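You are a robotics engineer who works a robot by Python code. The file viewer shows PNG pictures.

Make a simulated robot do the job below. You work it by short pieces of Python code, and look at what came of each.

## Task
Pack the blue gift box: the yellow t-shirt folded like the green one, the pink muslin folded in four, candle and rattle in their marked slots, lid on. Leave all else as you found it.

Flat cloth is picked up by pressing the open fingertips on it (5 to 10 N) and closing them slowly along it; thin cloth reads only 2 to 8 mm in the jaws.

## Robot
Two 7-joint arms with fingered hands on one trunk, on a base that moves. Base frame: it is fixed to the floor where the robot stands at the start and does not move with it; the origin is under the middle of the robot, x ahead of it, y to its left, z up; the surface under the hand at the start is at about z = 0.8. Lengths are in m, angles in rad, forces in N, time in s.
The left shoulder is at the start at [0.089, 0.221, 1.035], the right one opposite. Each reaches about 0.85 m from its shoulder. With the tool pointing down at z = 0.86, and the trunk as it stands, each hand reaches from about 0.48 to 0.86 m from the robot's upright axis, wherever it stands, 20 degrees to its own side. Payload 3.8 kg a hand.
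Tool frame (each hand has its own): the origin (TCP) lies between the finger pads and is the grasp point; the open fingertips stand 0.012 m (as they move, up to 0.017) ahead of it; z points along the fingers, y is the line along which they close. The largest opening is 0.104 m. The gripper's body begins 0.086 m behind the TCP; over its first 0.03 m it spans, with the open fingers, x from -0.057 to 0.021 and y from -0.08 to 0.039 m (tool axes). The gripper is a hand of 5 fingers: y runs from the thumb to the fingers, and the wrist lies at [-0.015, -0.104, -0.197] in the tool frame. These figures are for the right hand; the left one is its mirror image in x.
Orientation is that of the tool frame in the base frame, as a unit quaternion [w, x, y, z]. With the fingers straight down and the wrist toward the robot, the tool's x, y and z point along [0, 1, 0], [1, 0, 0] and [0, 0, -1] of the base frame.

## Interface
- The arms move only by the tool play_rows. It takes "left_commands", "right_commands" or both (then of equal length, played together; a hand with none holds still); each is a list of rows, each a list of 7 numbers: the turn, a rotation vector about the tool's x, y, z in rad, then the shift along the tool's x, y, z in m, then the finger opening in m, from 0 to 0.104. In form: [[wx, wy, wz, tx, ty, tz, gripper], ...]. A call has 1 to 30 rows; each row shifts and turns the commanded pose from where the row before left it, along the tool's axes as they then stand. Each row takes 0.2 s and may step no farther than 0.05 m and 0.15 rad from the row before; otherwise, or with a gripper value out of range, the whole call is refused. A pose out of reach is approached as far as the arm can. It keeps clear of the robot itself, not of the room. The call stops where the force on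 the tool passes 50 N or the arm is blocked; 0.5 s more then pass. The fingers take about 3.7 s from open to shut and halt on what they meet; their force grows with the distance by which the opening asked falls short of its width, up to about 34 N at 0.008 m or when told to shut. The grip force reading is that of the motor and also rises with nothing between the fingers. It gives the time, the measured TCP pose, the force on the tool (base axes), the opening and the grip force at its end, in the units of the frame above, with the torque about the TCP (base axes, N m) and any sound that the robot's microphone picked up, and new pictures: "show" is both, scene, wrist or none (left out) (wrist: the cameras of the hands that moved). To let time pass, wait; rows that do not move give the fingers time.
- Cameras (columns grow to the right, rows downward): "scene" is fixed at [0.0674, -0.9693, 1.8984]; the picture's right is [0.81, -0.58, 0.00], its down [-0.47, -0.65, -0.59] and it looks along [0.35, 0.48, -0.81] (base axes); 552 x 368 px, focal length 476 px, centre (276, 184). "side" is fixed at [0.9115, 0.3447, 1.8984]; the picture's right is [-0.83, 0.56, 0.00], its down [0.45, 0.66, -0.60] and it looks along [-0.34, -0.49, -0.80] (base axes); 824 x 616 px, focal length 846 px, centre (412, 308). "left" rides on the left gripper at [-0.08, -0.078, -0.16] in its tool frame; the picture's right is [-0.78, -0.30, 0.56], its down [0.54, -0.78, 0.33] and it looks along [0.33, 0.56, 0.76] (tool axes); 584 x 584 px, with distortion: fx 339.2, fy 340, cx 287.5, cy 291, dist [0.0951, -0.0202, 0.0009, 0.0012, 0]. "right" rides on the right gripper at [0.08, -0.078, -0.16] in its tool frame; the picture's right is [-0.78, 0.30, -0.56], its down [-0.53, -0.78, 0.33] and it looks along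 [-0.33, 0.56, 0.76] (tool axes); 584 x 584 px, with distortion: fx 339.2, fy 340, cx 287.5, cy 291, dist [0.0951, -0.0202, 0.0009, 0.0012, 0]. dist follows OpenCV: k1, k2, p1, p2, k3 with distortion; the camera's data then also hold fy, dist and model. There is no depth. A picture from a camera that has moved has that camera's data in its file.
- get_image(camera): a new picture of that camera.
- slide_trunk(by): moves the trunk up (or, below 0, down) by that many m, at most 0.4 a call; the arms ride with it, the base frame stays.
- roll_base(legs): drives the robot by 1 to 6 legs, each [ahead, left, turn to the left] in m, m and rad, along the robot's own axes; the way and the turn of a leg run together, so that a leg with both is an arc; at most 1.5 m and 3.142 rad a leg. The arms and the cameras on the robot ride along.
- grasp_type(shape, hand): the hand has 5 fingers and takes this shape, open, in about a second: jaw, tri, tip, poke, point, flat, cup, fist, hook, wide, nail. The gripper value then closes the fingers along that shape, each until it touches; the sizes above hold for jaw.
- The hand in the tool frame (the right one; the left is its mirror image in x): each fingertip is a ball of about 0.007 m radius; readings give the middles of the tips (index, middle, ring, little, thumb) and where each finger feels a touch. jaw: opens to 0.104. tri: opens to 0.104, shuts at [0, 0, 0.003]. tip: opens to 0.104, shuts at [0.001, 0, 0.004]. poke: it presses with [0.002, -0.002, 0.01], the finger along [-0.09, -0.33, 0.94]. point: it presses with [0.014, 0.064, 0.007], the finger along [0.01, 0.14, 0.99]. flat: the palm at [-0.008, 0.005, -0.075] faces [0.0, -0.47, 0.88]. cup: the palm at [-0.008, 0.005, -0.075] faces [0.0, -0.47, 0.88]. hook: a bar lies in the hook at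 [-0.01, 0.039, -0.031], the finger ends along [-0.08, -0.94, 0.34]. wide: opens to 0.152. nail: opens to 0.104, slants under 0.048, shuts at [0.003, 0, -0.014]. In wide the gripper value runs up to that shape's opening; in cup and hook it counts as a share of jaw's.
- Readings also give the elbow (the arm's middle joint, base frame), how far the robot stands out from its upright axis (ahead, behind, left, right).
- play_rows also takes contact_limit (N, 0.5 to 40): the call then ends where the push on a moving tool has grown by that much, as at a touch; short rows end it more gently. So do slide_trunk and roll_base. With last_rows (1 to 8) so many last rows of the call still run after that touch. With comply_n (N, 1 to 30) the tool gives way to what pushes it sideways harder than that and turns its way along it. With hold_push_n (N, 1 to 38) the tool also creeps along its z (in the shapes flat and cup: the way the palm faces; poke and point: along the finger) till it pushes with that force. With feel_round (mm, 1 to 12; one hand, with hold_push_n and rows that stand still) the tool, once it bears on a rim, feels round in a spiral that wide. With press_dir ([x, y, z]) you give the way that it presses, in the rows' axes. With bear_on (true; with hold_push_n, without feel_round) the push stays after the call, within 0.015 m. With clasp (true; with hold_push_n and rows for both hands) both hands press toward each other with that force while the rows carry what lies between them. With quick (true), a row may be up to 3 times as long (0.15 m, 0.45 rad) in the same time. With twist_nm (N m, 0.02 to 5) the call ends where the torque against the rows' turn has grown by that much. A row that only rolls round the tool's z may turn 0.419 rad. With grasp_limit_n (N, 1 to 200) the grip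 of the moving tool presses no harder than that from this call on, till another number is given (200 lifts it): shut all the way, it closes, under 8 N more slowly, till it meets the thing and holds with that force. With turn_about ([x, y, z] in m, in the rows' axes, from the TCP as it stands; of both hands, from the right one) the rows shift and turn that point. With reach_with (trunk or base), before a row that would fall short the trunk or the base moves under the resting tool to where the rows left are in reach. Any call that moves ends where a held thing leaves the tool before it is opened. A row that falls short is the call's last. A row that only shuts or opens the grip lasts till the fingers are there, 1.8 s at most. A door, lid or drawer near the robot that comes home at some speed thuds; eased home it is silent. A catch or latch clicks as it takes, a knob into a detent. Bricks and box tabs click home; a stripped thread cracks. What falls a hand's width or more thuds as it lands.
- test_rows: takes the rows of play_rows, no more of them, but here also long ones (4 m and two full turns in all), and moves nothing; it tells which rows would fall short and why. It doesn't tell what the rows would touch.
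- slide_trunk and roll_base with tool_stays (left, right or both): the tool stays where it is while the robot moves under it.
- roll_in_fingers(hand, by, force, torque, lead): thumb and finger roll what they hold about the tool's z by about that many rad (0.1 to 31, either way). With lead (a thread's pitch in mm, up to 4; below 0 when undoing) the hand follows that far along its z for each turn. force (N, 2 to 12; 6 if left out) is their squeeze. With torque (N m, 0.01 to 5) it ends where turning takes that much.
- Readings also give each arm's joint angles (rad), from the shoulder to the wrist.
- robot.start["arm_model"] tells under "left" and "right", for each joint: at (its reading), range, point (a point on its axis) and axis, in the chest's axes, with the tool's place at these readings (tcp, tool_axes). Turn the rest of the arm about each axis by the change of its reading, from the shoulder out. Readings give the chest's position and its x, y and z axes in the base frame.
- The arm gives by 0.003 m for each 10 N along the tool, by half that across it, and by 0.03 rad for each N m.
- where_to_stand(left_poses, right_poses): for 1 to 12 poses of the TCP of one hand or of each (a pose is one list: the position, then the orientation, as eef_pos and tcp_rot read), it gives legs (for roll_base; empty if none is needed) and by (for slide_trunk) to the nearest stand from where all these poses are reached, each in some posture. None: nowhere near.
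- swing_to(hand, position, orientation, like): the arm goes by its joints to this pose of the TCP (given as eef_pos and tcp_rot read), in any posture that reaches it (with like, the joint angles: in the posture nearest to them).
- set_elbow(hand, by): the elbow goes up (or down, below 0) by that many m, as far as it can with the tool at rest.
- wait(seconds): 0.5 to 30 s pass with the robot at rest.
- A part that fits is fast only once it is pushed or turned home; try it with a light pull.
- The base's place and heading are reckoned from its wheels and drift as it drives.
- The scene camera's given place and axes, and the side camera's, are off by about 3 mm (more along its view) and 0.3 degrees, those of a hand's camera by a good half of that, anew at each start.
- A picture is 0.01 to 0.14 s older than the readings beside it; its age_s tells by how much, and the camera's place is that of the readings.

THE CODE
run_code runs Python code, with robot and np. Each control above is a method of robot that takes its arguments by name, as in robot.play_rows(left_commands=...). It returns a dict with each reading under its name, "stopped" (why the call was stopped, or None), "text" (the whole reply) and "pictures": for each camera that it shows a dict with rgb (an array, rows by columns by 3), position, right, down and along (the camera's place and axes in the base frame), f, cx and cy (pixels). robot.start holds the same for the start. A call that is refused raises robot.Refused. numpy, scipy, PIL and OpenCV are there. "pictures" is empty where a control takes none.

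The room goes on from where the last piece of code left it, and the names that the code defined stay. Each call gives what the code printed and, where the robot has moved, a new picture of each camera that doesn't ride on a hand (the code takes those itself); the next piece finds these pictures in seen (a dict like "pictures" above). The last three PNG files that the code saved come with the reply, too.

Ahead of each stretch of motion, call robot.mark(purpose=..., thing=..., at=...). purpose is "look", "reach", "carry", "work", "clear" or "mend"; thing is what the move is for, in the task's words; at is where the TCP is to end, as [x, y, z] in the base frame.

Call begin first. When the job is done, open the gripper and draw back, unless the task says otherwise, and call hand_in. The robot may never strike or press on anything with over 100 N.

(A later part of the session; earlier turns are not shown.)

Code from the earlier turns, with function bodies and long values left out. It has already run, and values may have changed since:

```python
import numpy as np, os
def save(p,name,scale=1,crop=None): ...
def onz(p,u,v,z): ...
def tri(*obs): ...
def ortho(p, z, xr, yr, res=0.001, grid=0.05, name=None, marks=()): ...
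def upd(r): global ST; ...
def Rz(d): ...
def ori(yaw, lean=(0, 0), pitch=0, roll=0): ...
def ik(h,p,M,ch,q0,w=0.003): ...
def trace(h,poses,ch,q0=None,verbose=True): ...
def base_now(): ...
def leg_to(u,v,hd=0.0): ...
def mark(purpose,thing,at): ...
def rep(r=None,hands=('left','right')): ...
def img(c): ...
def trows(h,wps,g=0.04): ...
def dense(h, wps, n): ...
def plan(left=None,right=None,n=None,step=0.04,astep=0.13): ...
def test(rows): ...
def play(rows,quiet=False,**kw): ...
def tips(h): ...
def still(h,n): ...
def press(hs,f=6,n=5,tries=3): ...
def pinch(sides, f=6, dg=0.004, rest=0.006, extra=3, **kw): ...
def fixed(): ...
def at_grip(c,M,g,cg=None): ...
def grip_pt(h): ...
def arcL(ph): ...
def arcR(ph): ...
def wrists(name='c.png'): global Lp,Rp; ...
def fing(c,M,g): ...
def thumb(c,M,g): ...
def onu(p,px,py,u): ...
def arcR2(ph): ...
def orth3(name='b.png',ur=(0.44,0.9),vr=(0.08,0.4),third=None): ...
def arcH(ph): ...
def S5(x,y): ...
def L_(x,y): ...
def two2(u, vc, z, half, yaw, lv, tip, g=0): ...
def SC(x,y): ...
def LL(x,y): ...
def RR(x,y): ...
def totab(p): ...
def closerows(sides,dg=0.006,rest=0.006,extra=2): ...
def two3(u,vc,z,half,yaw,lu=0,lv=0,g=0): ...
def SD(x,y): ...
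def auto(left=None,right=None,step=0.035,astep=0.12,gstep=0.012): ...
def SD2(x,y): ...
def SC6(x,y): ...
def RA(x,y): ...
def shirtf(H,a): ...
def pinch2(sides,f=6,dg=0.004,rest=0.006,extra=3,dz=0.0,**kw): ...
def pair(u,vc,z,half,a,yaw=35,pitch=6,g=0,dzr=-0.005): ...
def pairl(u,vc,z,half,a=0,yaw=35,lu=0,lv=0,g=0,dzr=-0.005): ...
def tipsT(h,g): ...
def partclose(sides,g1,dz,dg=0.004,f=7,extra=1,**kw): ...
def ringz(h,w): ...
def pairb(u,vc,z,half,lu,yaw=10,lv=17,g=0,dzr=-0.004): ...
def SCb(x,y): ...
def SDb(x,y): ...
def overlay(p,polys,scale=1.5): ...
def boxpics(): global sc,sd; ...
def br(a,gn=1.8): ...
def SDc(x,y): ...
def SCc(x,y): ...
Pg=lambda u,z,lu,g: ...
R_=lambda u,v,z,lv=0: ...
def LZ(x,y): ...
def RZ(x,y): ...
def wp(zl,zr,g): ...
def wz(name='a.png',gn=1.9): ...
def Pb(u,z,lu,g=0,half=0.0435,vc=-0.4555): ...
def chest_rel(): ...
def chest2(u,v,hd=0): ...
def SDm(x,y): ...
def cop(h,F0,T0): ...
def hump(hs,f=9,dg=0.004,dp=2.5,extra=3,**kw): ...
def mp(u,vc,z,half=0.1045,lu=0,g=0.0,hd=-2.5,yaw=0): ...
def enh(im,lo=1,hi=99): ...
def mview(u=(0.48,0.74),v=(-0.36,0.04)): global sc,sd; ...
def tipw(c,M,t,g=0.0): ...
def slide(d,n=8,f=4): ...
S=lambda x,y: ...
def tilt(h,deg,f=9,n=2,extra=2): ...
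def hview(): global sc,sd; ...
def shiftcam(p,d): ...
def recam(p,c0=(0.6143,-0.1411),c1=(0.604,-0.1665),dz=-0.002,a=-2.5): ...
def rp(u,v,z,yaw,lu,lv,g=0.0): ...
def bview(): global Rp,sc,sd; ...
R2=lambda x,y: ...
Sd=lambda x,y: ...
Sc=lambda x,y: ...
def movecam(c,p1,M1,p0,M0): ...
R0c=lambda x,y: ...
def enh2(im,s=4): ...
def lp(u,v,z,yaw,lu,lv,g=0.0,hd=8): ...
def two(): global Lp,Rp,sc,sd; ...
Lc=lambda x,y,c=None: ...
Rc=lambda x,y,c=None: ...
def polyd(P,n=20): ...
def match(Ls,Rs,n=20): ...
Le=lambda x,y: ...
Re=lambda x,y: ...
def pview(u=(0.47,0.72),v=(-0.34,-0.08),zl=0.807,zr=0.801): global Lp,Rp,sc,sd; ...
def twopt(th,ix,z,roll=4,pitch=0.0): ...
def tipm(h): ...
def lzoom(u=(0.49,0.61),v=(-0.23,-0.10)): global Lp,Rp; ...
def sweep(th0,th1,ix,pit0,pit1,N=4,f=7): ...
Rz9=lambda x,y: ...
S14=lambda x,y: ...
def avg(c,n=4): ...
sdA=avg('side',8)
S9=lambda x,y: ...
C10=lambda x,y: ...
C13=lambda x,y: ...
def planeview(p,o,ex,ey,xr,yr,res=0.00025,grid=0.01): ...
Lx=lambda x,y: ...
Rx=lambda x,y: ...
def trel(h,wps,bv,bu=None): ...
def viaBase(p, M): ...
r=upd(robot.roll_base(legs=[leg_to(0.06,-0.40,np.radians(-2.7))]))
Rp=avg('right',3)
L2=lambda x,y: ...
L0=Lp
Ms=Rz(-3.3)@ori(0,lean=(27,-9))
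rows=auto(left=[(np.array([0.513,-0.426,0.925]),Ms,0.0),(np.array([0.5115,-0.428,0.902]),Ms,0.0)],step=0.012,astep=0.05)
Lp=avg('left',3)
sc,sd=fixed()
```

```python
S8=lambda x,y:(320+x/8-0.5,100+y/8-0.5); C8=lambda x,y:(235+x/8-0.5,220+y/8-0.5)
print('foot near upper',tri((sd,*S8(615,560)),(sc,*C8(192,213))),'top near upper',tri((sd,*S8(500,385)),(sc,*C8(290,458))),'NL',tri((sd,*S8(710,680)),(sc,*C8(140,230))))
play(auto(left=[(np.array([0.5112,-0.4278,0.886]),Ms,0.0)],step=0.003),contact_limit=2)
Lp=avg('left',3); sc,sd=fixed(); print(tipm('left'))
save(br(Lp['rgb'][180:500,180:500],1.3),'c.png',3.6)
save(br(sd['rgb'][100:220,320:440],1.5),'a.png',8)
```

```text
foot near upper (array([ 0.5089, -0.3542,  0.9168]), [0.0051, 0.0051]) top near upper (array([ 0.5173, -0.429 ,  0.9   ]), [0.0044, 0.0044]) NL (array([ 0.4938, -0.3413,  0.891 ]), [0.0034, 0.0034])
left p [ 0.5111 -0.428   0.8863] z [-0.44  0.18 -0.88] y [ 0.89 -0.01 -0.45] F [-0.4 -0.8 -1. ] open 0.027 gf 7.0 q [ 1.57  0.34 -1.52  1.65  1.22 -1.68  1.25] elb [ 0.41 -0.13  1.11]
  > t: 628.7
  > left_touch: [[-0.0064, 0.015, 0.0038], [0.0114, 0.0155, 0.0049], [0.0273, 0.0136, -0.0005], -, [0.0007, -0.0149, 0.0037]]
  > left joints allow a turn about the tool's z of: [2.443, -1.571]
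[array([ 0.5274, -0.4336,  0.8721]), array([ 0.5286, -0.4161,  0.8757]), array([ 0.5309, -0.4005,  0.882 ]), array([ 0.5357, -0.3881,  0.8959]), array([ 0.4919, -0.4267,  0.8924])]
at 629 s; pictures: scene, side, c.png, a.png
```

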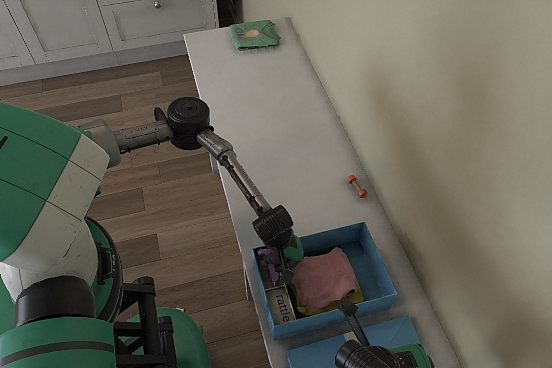

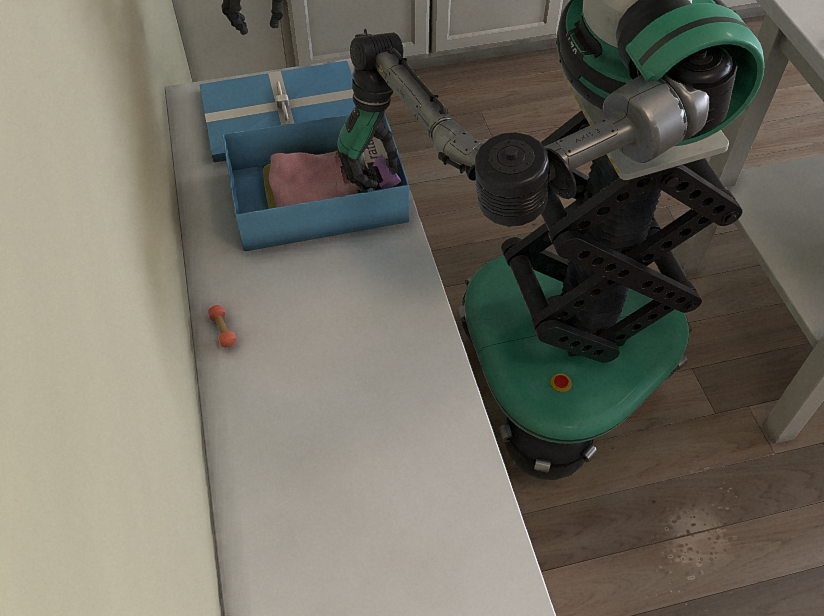

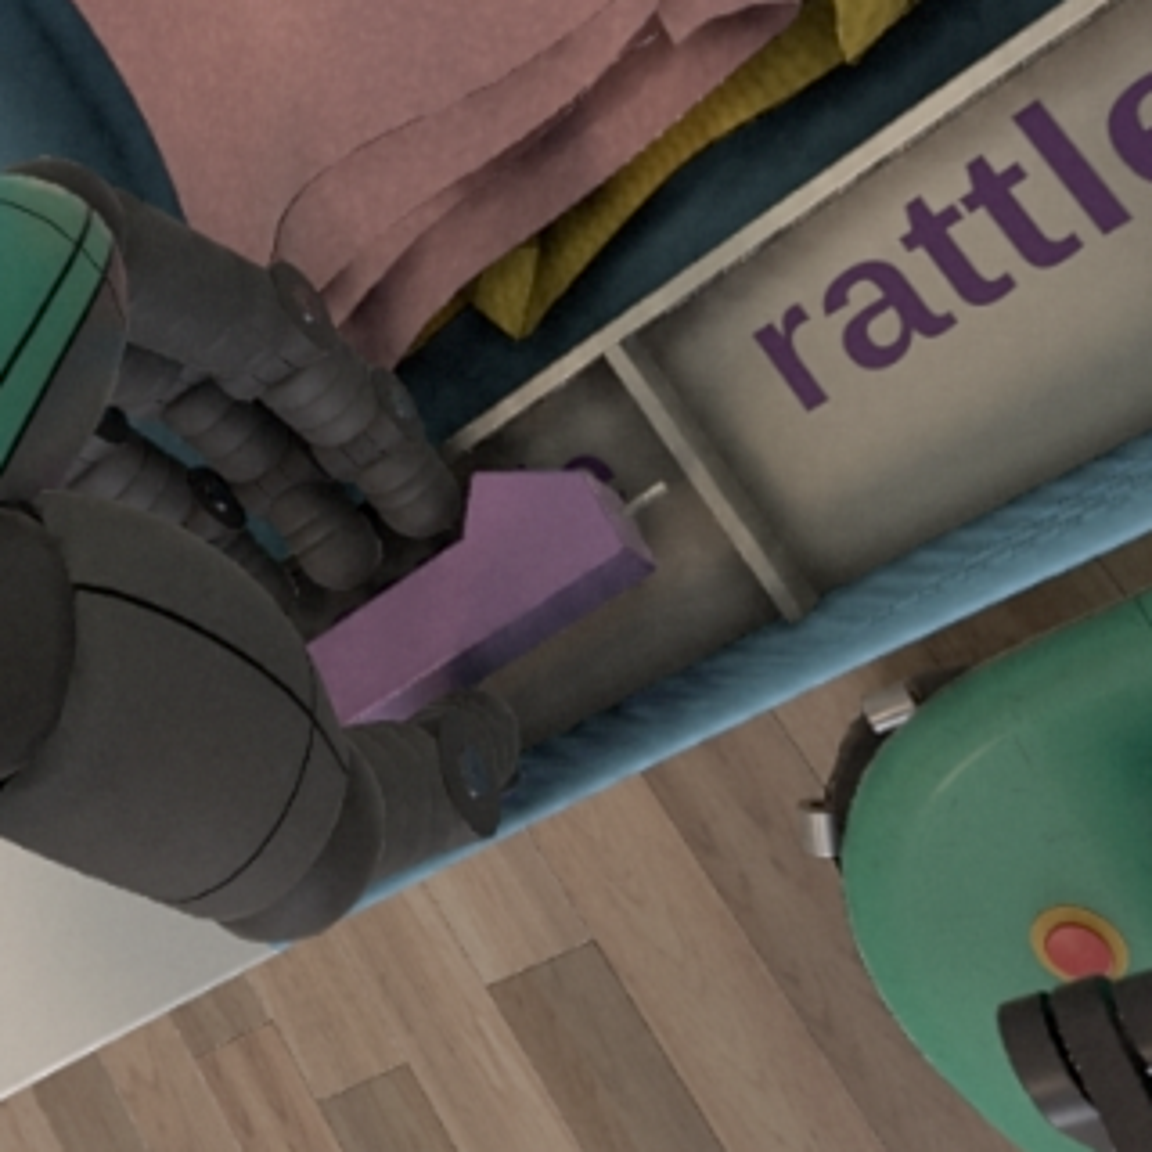

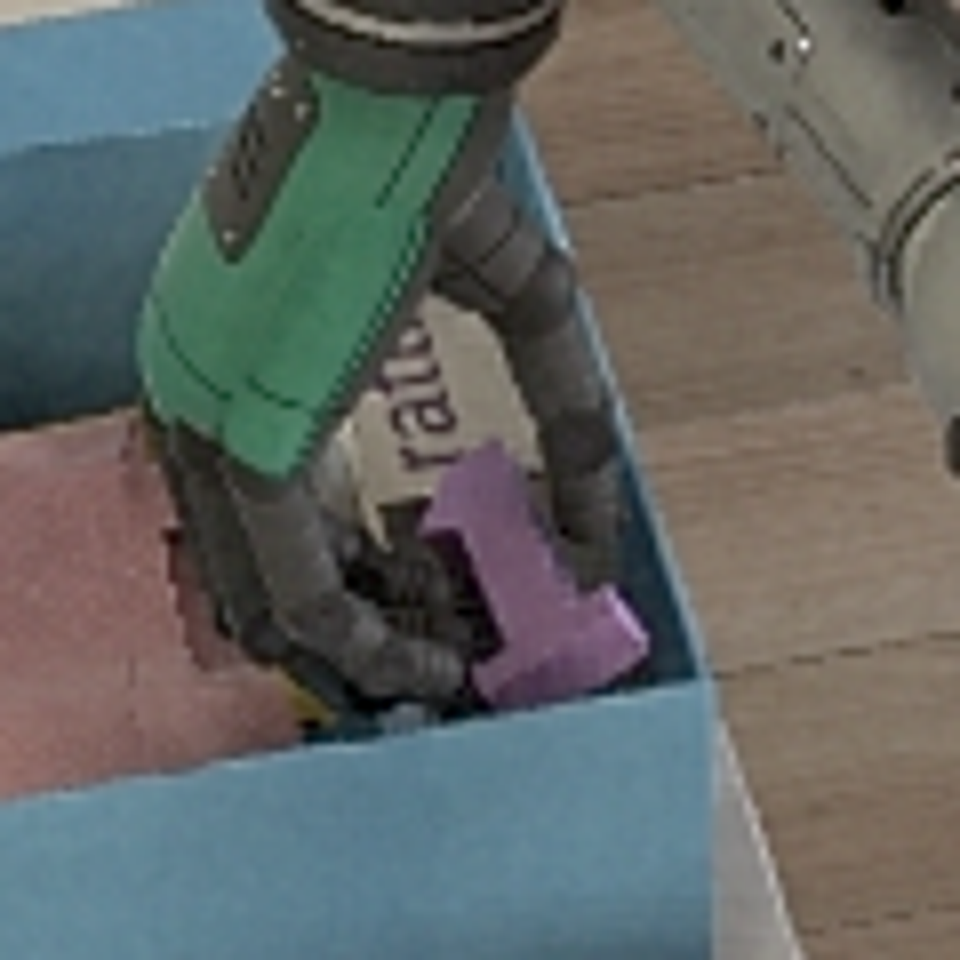

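```python
Lc=lambda x,y:(180+x/3.6-0.5,180+y/3.6-0.5)
print('div top',tri((L0,*L2(815,540)),(Lp,*Lc(612,348))),'r foot',tri((L0,*L2(905,566)),(Lp,*Lc(817,407))))
mark('clear','candle',(0.511,-0.428,0.886))
play({'left_commands':[[0,0,0,0,0,0,0.031],[0,0,0,0,0,0,0.035],[0,0,0,0,0,0,0.035]]})
Lp=avg('left',3); sc,sd=fixed(); print(tipm('left'))
save(br(Lp['rgb'][180:500,180:500],1.3),'c.png',3.6)
save(br(sd['rgb'][100:220,320:440],1.5),'a.png',8)
```

```text
div top (array([ 0.5276, -0.4747,  0.8672]), [0.0002, 0.0002]) r foot (array([ 0.5033, -0.4887,  0.8499]), [0.0008, 0.0008])
left p [ 0.5112 -0.4281  0.8866] z [-0.44  0.18 -0.88] y [ 0.89 -0.01 -0.45] F [-0.5 -0.9  0.3] open 0.0339 gf 0.1 q [ 1.57  0.34 -1.52  1.65  1.22 -1.68  1.25] elb [ 0.41 -0.13  1.11]
  > t: 629.9
  > left_mean force: [-0.79, -0.52, -0.66]
  > left_touch: [[-0.0097, 0.0271, 0.009], -, -, -, [-0.004, -0.03, 0.0078]]
  > right_mean force: [-0.32, 0.32, 0.54]
  > left joints allow a turn about the tool's z of: [2.443, -1.571]
[array([ 0.5291, -0.4337,  0.8714]), array([ 0.5324, -0.4171,  0.8743]), array([ 0.5351, -0.4005,  0.8794]), array([ 0.54  , -0.3885,  0.8943]), array([ 0.4887, -0.4262,  0.8941])]
at 630 s; pictures: scene, side, c.png, a.png
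```

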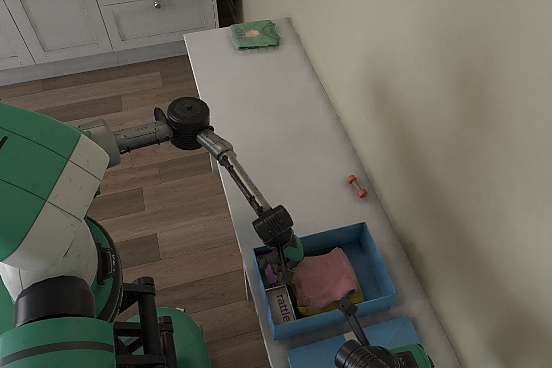

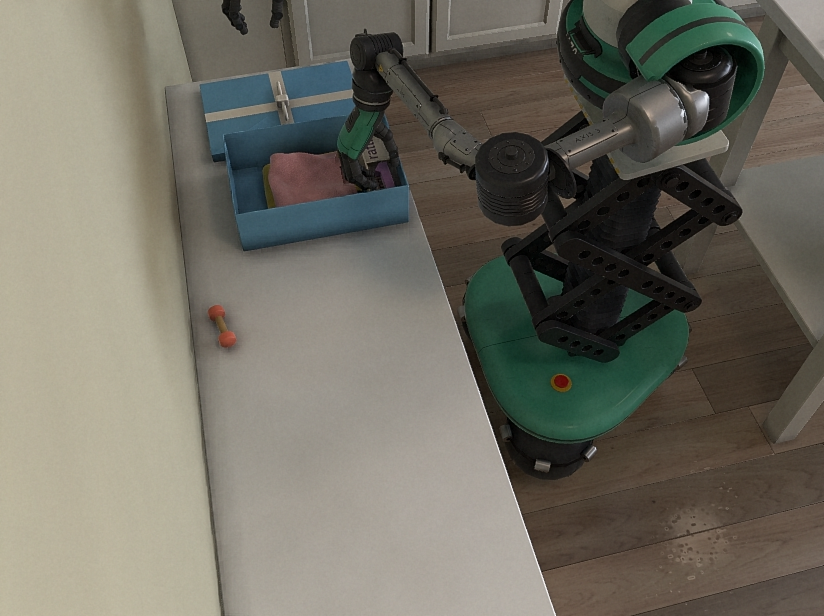

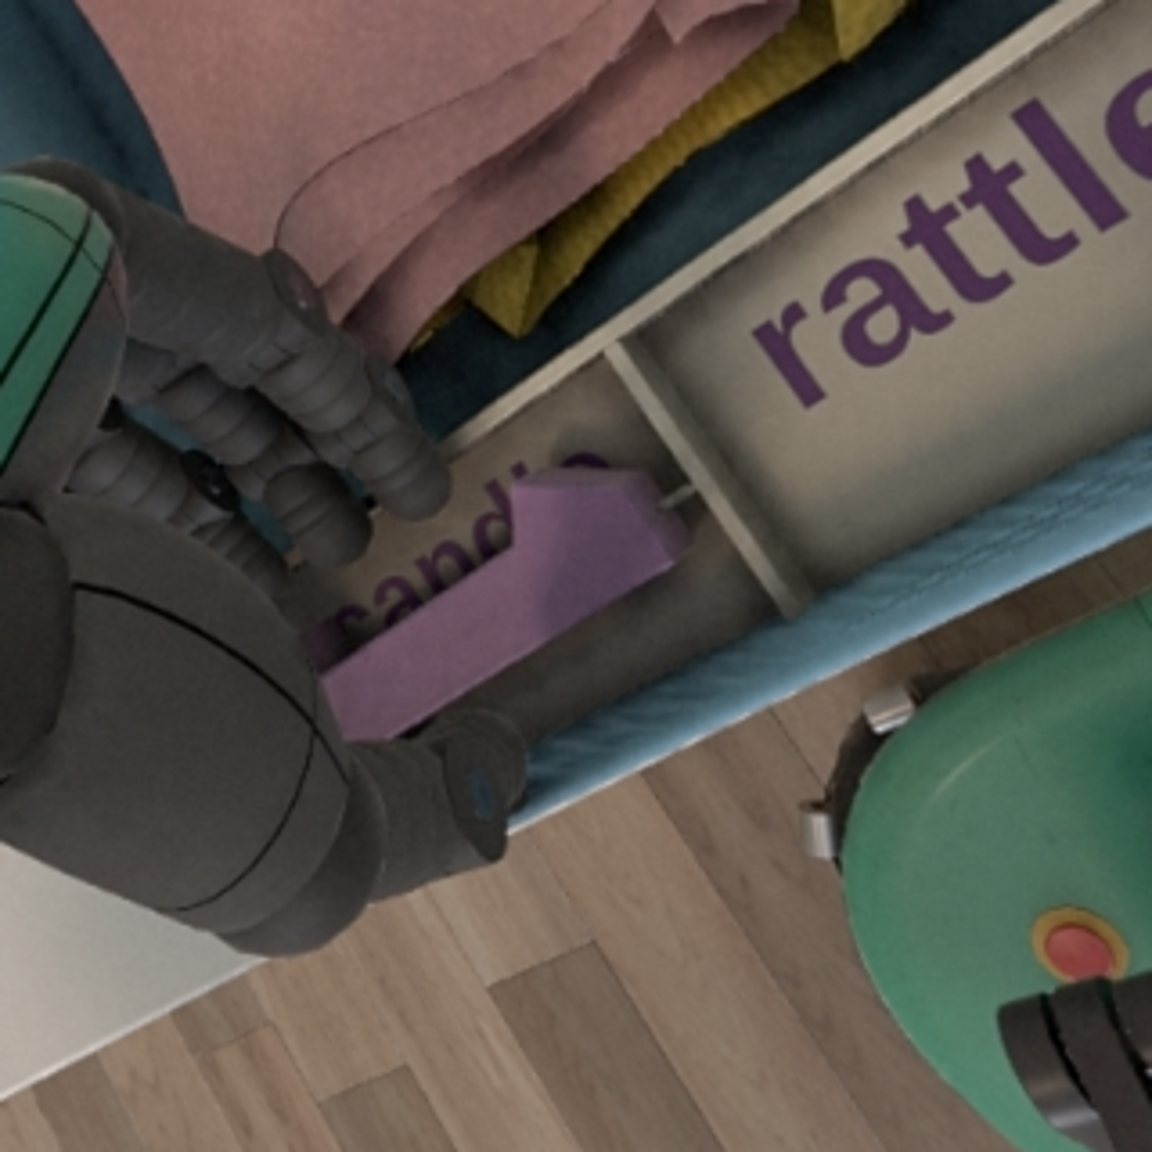

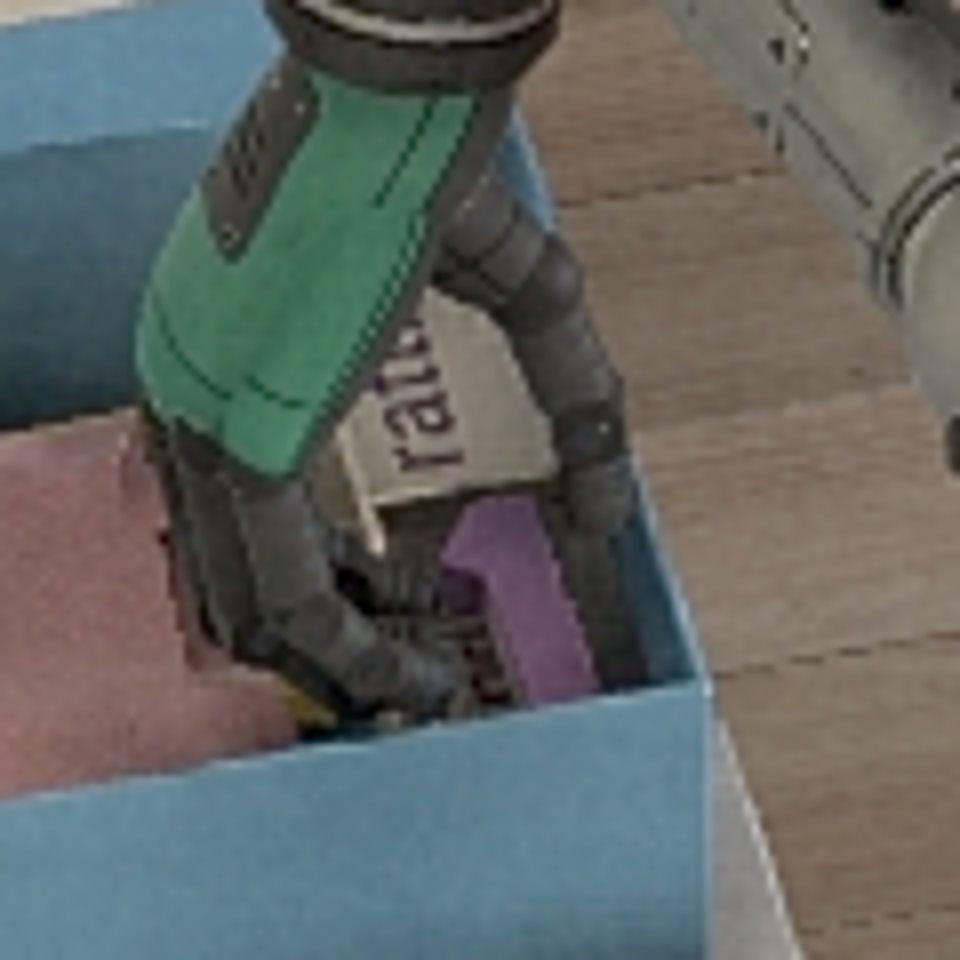

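```python
a=onz(L0,*L2(261,373),0.818); b=onz(L0,*L2(228,441),0.818); print(a,b,np.linalg.norm(a-b),np.degrees(np.arctan2(a[0]-b[0],b[1]-a[1])))
print('wall',[onz(L0,*L2(*q),0.804) for q in((300,258),(215,385),(100,550))])
cR=(a+b)/2
Mr_=Rz(7.5)@ori(0,lean=(-18,0))
mark('clear','candle',(0.513,-0.425,0.925))
w=[(np.array([0.5125,-0.428,0.905]),Ms,0.034),(np.array([0.525,-0.42,0.935]),Rz(-3)@ori(0,lean=(23,-8)),0.035),(np.array([0.66,-0.32,0.94]),Rz(2)@ori(0,lean=(3,-3)),0.036),(np.array([0.79,-0.255,0.905]),Rz(6)@ori(0,lean=(-15,0)),0.036),(np.array([cR[0]-0.014,cR[1]-0.002,0.865]),Mr_,0.036)]
rows=auto(left=w,step=0.028,astep=0.1)
if test(rows):
    play({'left_commands':rows['left_commands'][:2]},quiet=True)
    mark('reach','rattle',(cR[0],cR[1],0.822))
    play({'left_commands':rows['left_commands'][2:]})
Lp=avg('left',3); sc,sd=fixed(); print(tipm('left'))
save(br(Lp['rgb'],1.3),'c.png',2)
save(br(sd['rgb'][220:380,150:310],1.4),'a.png',6); save(br(sc['rgb'][120:230,300:410],1.6),'b.png',8)
```

```text
[ 0.8375 -0.2675  0.818 ] [ 0.8302 -0.2127  0.818 ] 0.05525172450847109 7.568013367143008
wall [array([ 0.8758, -0.3316,  0.804 ]), array([ 0.8835, -0.2152,  0.804 ]), array([ 0.8963, -0.0148,  0.804 ])]
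rows 16 | every row is in reach
left p [ 0.8208 -0.2433  0.8637] z [ 0.3   0.04 -0.95] y [0.94 0.12 0.31] F [-0.4 -0.5 -0.3] open 0.0351 gf 0.0 q [ 1.47  0.56 -1.57  1.15  0.53 -0.83  1.24] elb [ 0.39 -0.07  1.09]
  > t: 634.3
  > left joints allow a turn about the tool's z of: [0.524, -1.047]
[array([ 0.8466, -0.246 ,  0.8676]), array([ 0.844 , -0.2286,  0.8677]), array([ 0.8404, -0.2129,  0.8712]), array([ 0.8375, -0.1984,  0.8838]), array([ 0.7971, -0.2455,  0.8529])]
at 634 s; pictures: scene, side, c.png, a.png, b.png
```

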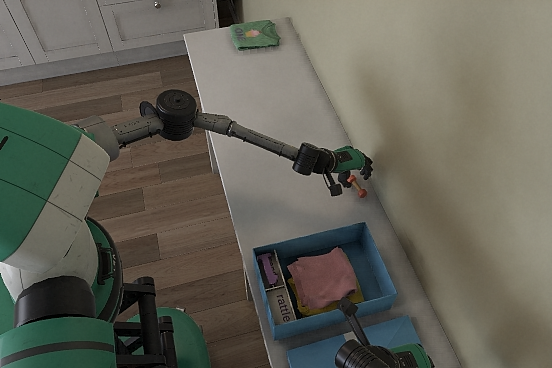

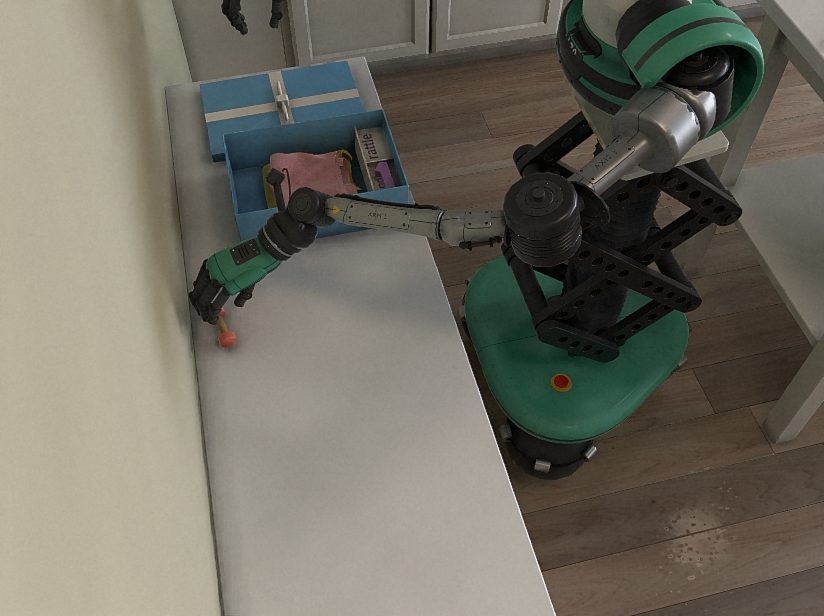

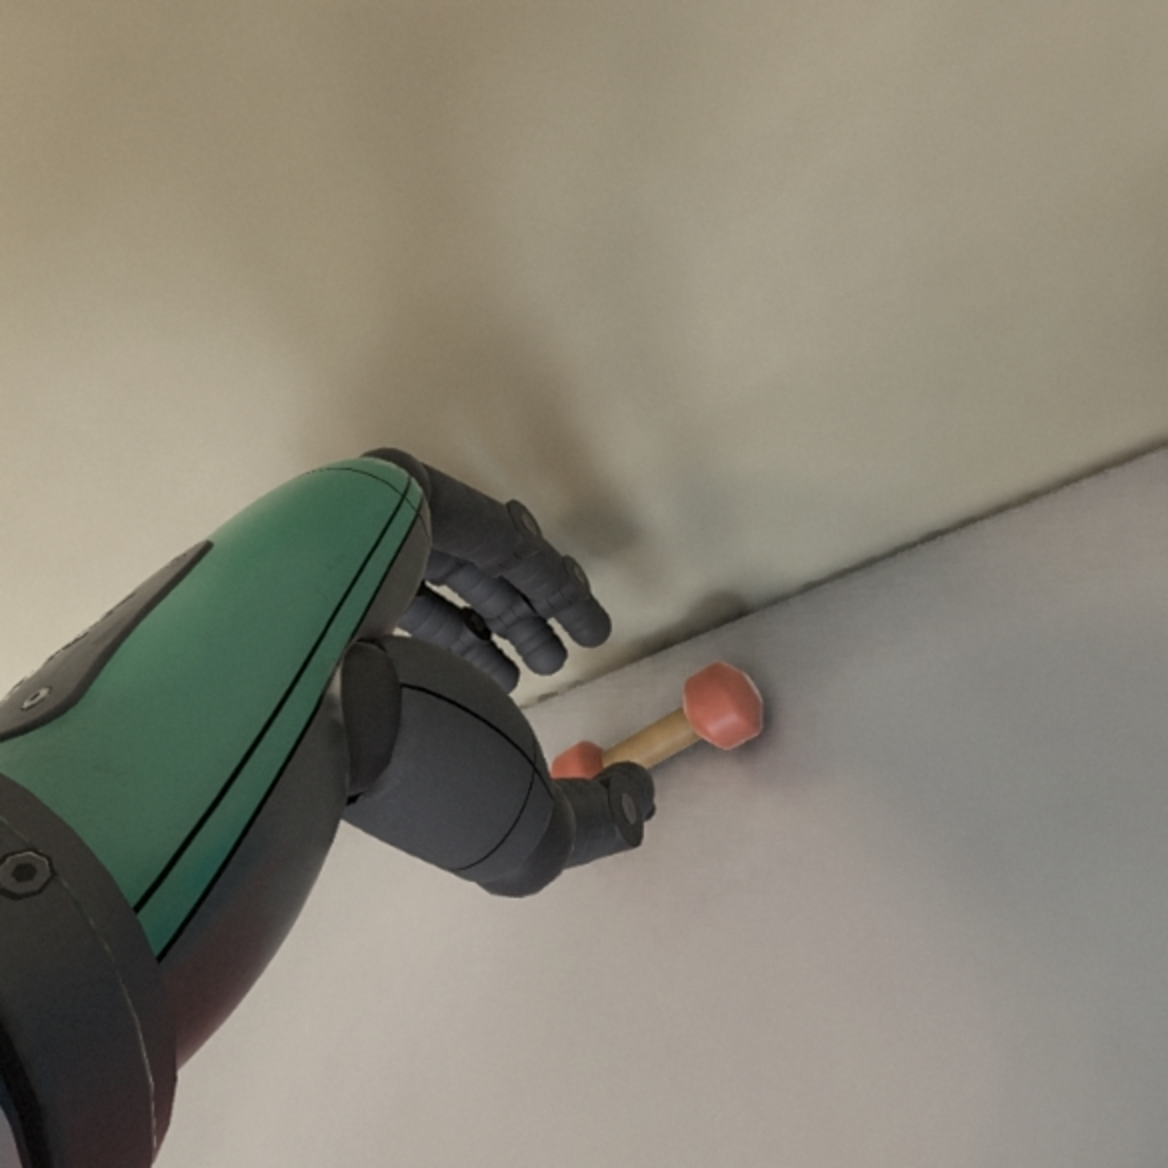

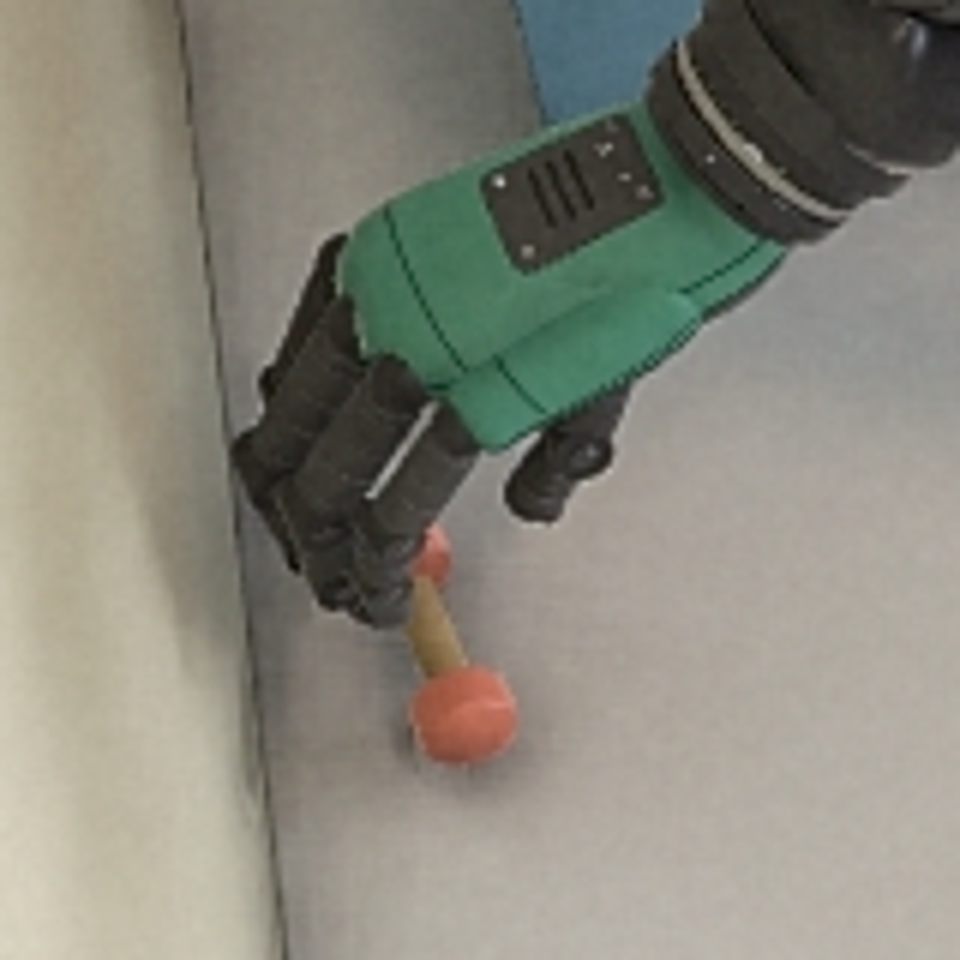

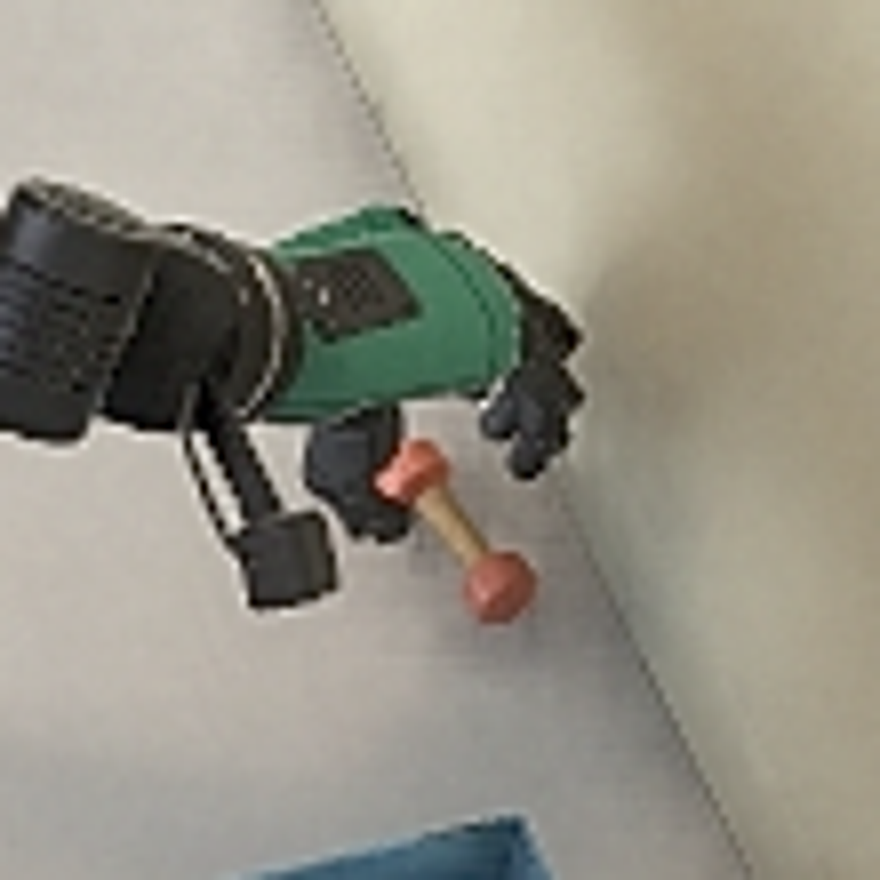

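```python
print(tri((L0,*L2(261,373)),(Lp,*L2(723,705))))
for z in (0.812,0.816): print(z,onz(Lp,*L2(723,705),z),onz(Lp,*L2(582,770),z),onz(Lp,*L2(652,742),z))
print('edge',[onz(Lp,*L2(*q),0.803) for q in((560,692),(750,612),(1000,510))])
save(br(ortho(Lp,0.815,(0.78,0.90),(-0.32,-0.17),0.00015,0.01),1.3),'a.png',1)
```

```text
(array([ 0.8438, -0.2613,  0.8115]), [0.0013, 0.0013])
0.812 [ 0.8423 -0.2608  0.812 ] [ 0.8406 -0.2011  0.812 ] [ 0.8398 -0.232   0.812 ]
0.816 [ 0.8393 -0.2625  0.816 ] [ 0.8376 -0.2041  0.816 ] [ 0.8368 -0.2344  0.816 ]
edge [array([ 0.8892, -0.1833,  0.803 ]), array([ 0.8827, -0.2752,  0.803 ]), array([ 0.8765, -0.3584,  0.803 ])]
at 634 s; pictures: a.png
```

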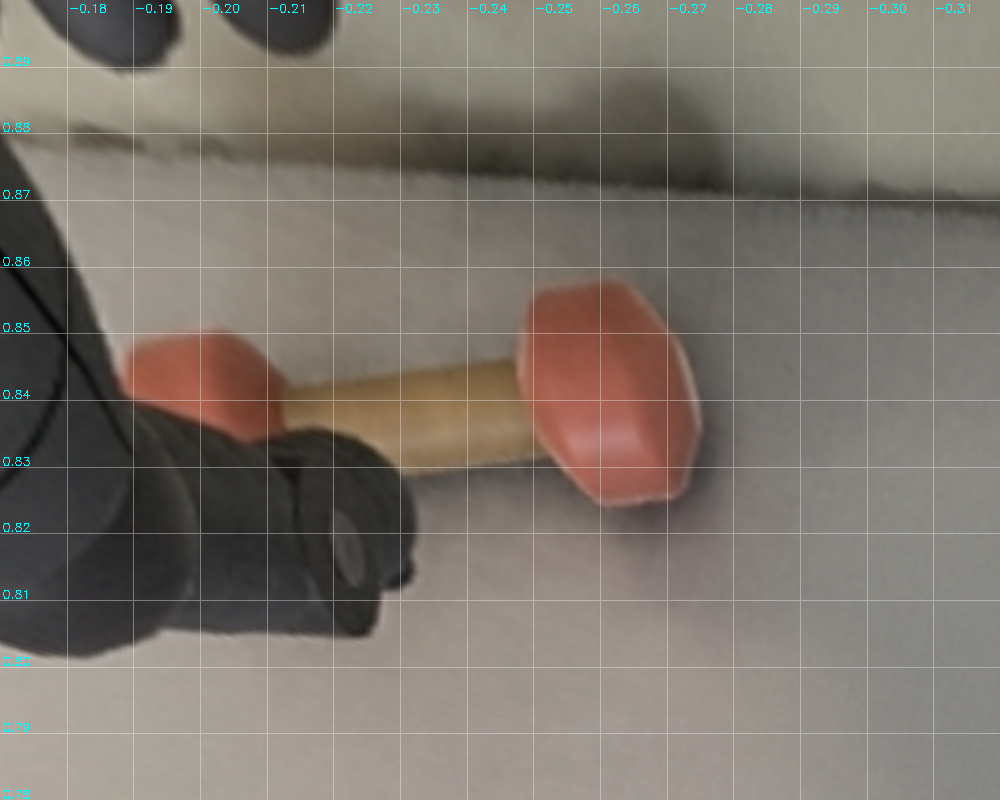

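```python
S6=lambda x,y:(150+x/6-0.5,220+y/6-0.5); C8b=lambda x,y:(300+x/8-0.5,120+y/8-0.5)
th=tri((sd,*S6(537,492)),(sc,*C8b(390,520))); bl=tri((sd,*S6(463,714)),(sc,*C8b(416,470))); brr=tri((sdA,217,313),(sc,*C8b(500,587)))
print(th,bl,brr)
T=tipm('left')[4]
for b_ in (bl,brr): print(T+Rz(-3.8)@(b_[0]-th[0]))
```

```text
(array([ 0.7999, -0.198 ,  0.8492]), [0.0044, 0.0044]) (array([ 0.8297, -0.1575,  0.8154]), [0.0044, 0.0044]) (array([ 0.8395, -0.2122,  0.8136]), [0.0038, 0.0038])
[ 0.8295 -0.2071  0.8191]
[ 0.8357 -0.2622  0.8173]
at 634 s; pictures: none, as the robot has not moved
```

```python
Mr_=Rz(6.5)@ori(0,lean=(-14,0))
mark('reach','rattle',(0.8345,-0.2375,0.8205))
play(auto(left=[(np.array([0.831,-0.2385,0.838]),Mr_,0.036)],step=0.014),quiet=True)
play(auto(left=[(np.array([0.8345,-0.2375,0.8205]),Mr_,0.036)],step=0.004),contact_limit=2)
Lp=avg('left',3); sc,sd=fixed(); print(tipm('left'))
save(br(Lp['rgb'][200:480,180:460],1.4),'c.png',4)
save(br(sd['rgb'][220:380,150:310],1.4),'a.png',6)
```

```text
STOPPED: stopped in row 5 (left hand): the force on the tool changed by as much as was asked; the commanded pose now lies on the row's line, as far along as the tool got
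left p [ 0.8342 -0.2374  0.8238] z [ 0.23  0.03 -0.97] y [0.97 0.11 0.24] F [-0.2 -0.4 -0.3] open 0.0354 gf 0.1 q [ 1.43  0.44 -1.55  0.9   0.65 -0.73  1.09] elb [ 0.4  -0.1   1.07]
  > t: 637.1
  > left joints allow a turn about the tool's z of: [0.349, -0.698]
  > stopped in row 5 (left hand): the force on the tool changed by as much as was asked; the commanded pose now lies on the row's line, as far along as the tool got
[array([ 0.8601, -0.2403,  0.8259]), array([ 0.8578, -0.2229,  0.826 ]), array([ 0.8546, -0.2071,  0.8297]), array([ 0.8527, -0.1925,  0.8423]), array([ 0.8097, -0.2394,  0.8147])]
at 637 s; pictures: scene, side, c.png, a.png
```

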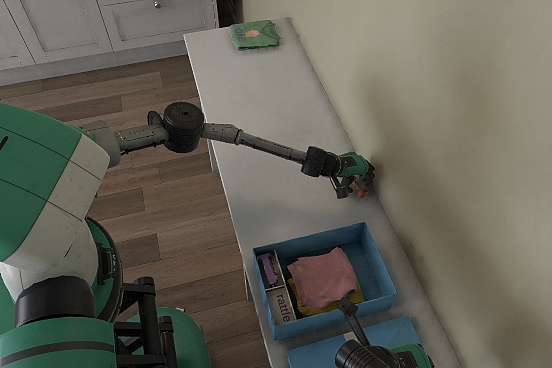

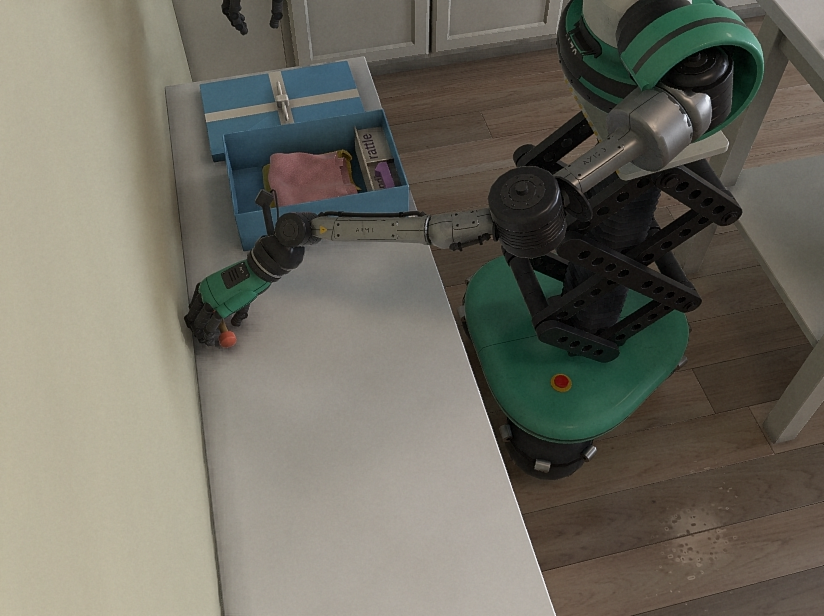

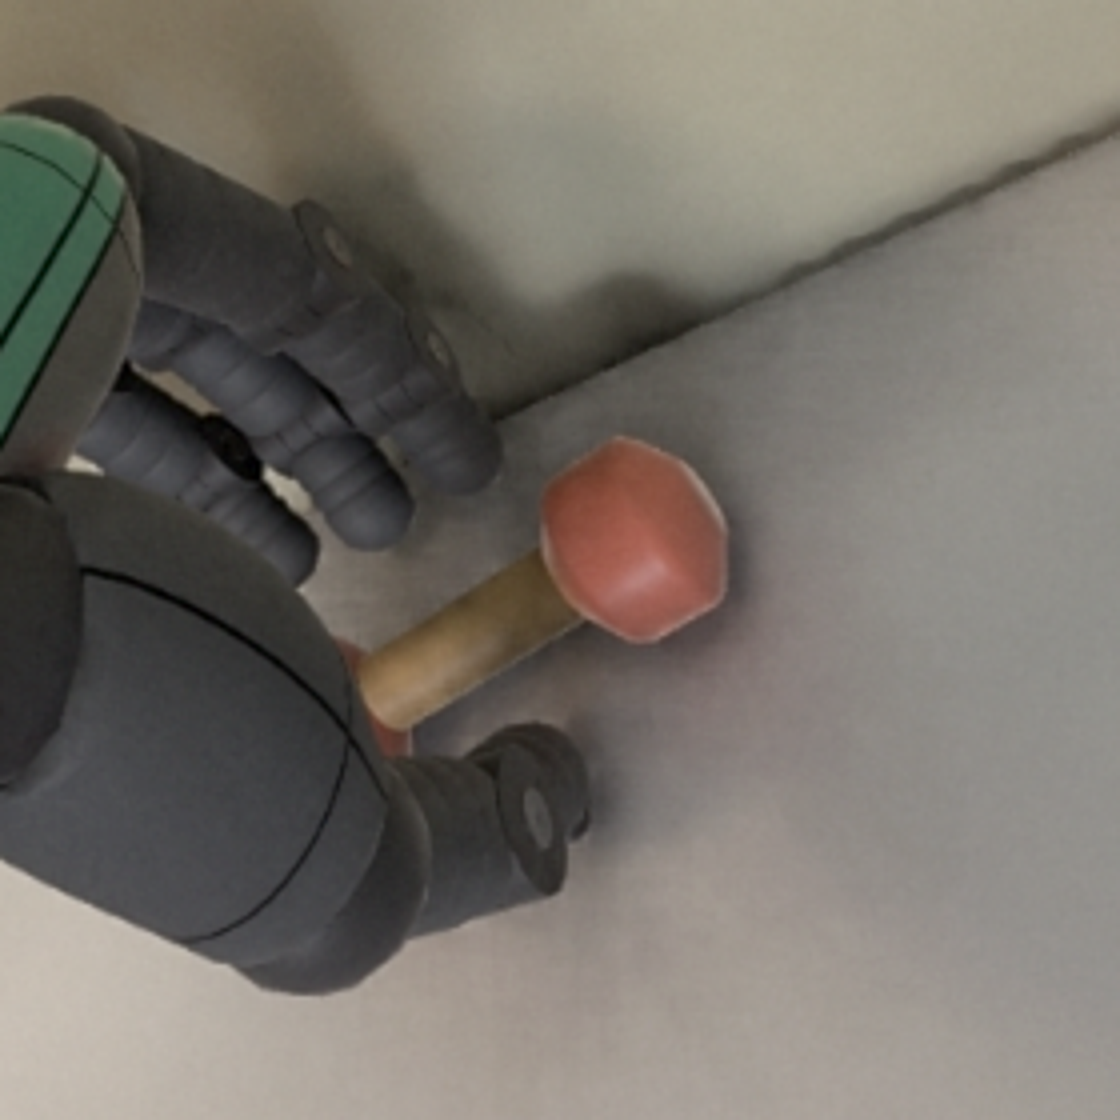

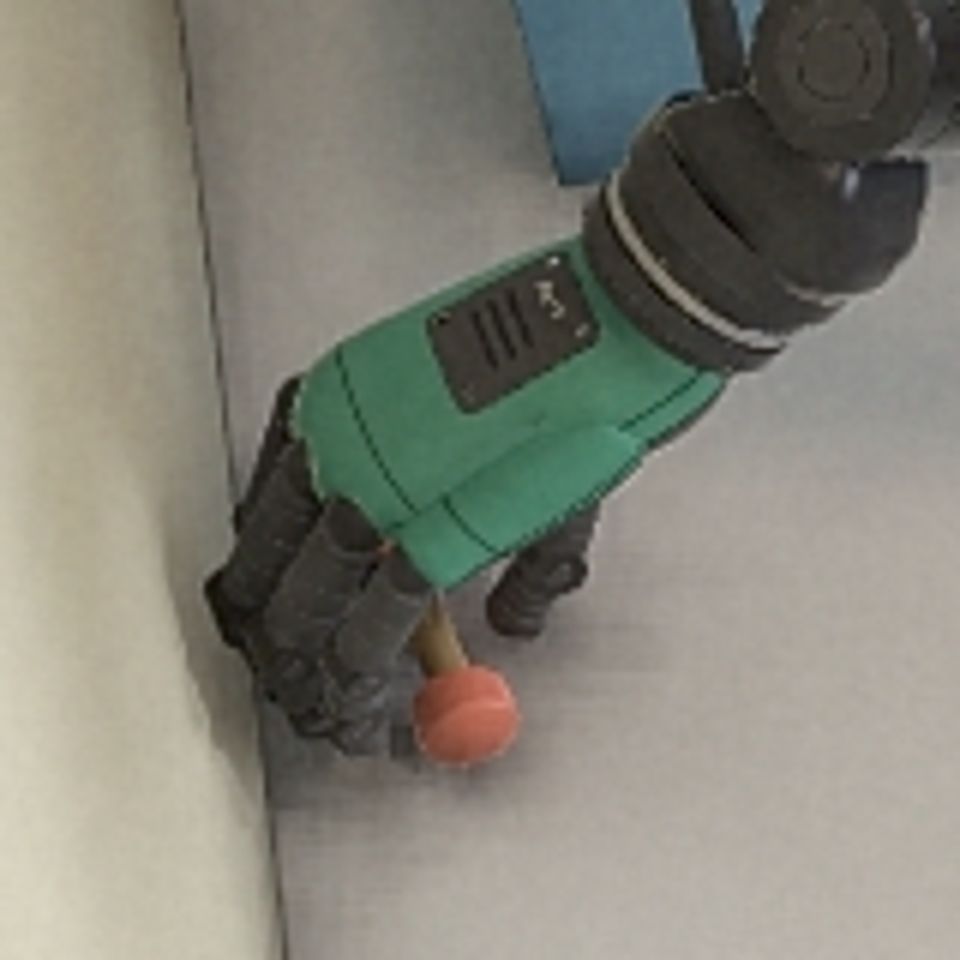

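```python
play({'left_commands':[[0,0,0,0,0,0,0.028],[0,0,0,0,0,0,0.0],[0,0,0,0,0,0,0.0],[0,0,0,0,0,0,0.0]]},grasp_limit_n=7)
Lp=avg('left',3); sc,sd=fixed(); print(tipm('left'))
save(br(Lp['rgb'][200:480,180:460],1.4),'c.png',4)
save(br(sd['rgb'][220:380,150:310],1.4),'a.png',6)
```

```text
left p [ 0.8343 -0.2376  0.8243] z [ 0.24  0.03 -0.97] y [0.96 0.11 0.24] F [-0.2 -0.2  0.3] open 0.0038 gf 6.9 q [ 1.43  0.44 -1.55  0.91  0.65 -0.73  1.09] elb [ 0.4  -0.1   1.07]
  > t: 639.7
  > left_mean force: [-0.32, -0.22, 0.06]
  > left_touch: [[-0.0071, 0.0048, 0.005], [0.0094, 0.001, 0.004], [0.0271, 0.0023, 0.0007], -, [0.0015, -0.0099, 0.0044]]
  > right_mean force: [-0.38, 0.29, 0.39]
  > left joints allow a turn about the tool's z of: [0.349, -0.698]
[array([ 0.8457, -0.2423,  0.8222]), array([ 0.8409, -0.2253,  0.822 ]), array([ 0.8392, -0.2088,  0.8259]), array([ 0.8297, -0.195 ,  0.8369]), array([ 0.8211, -0.2399,  0.8179])]
at 640 s; pictures: scene, side, c.png, a.png
```

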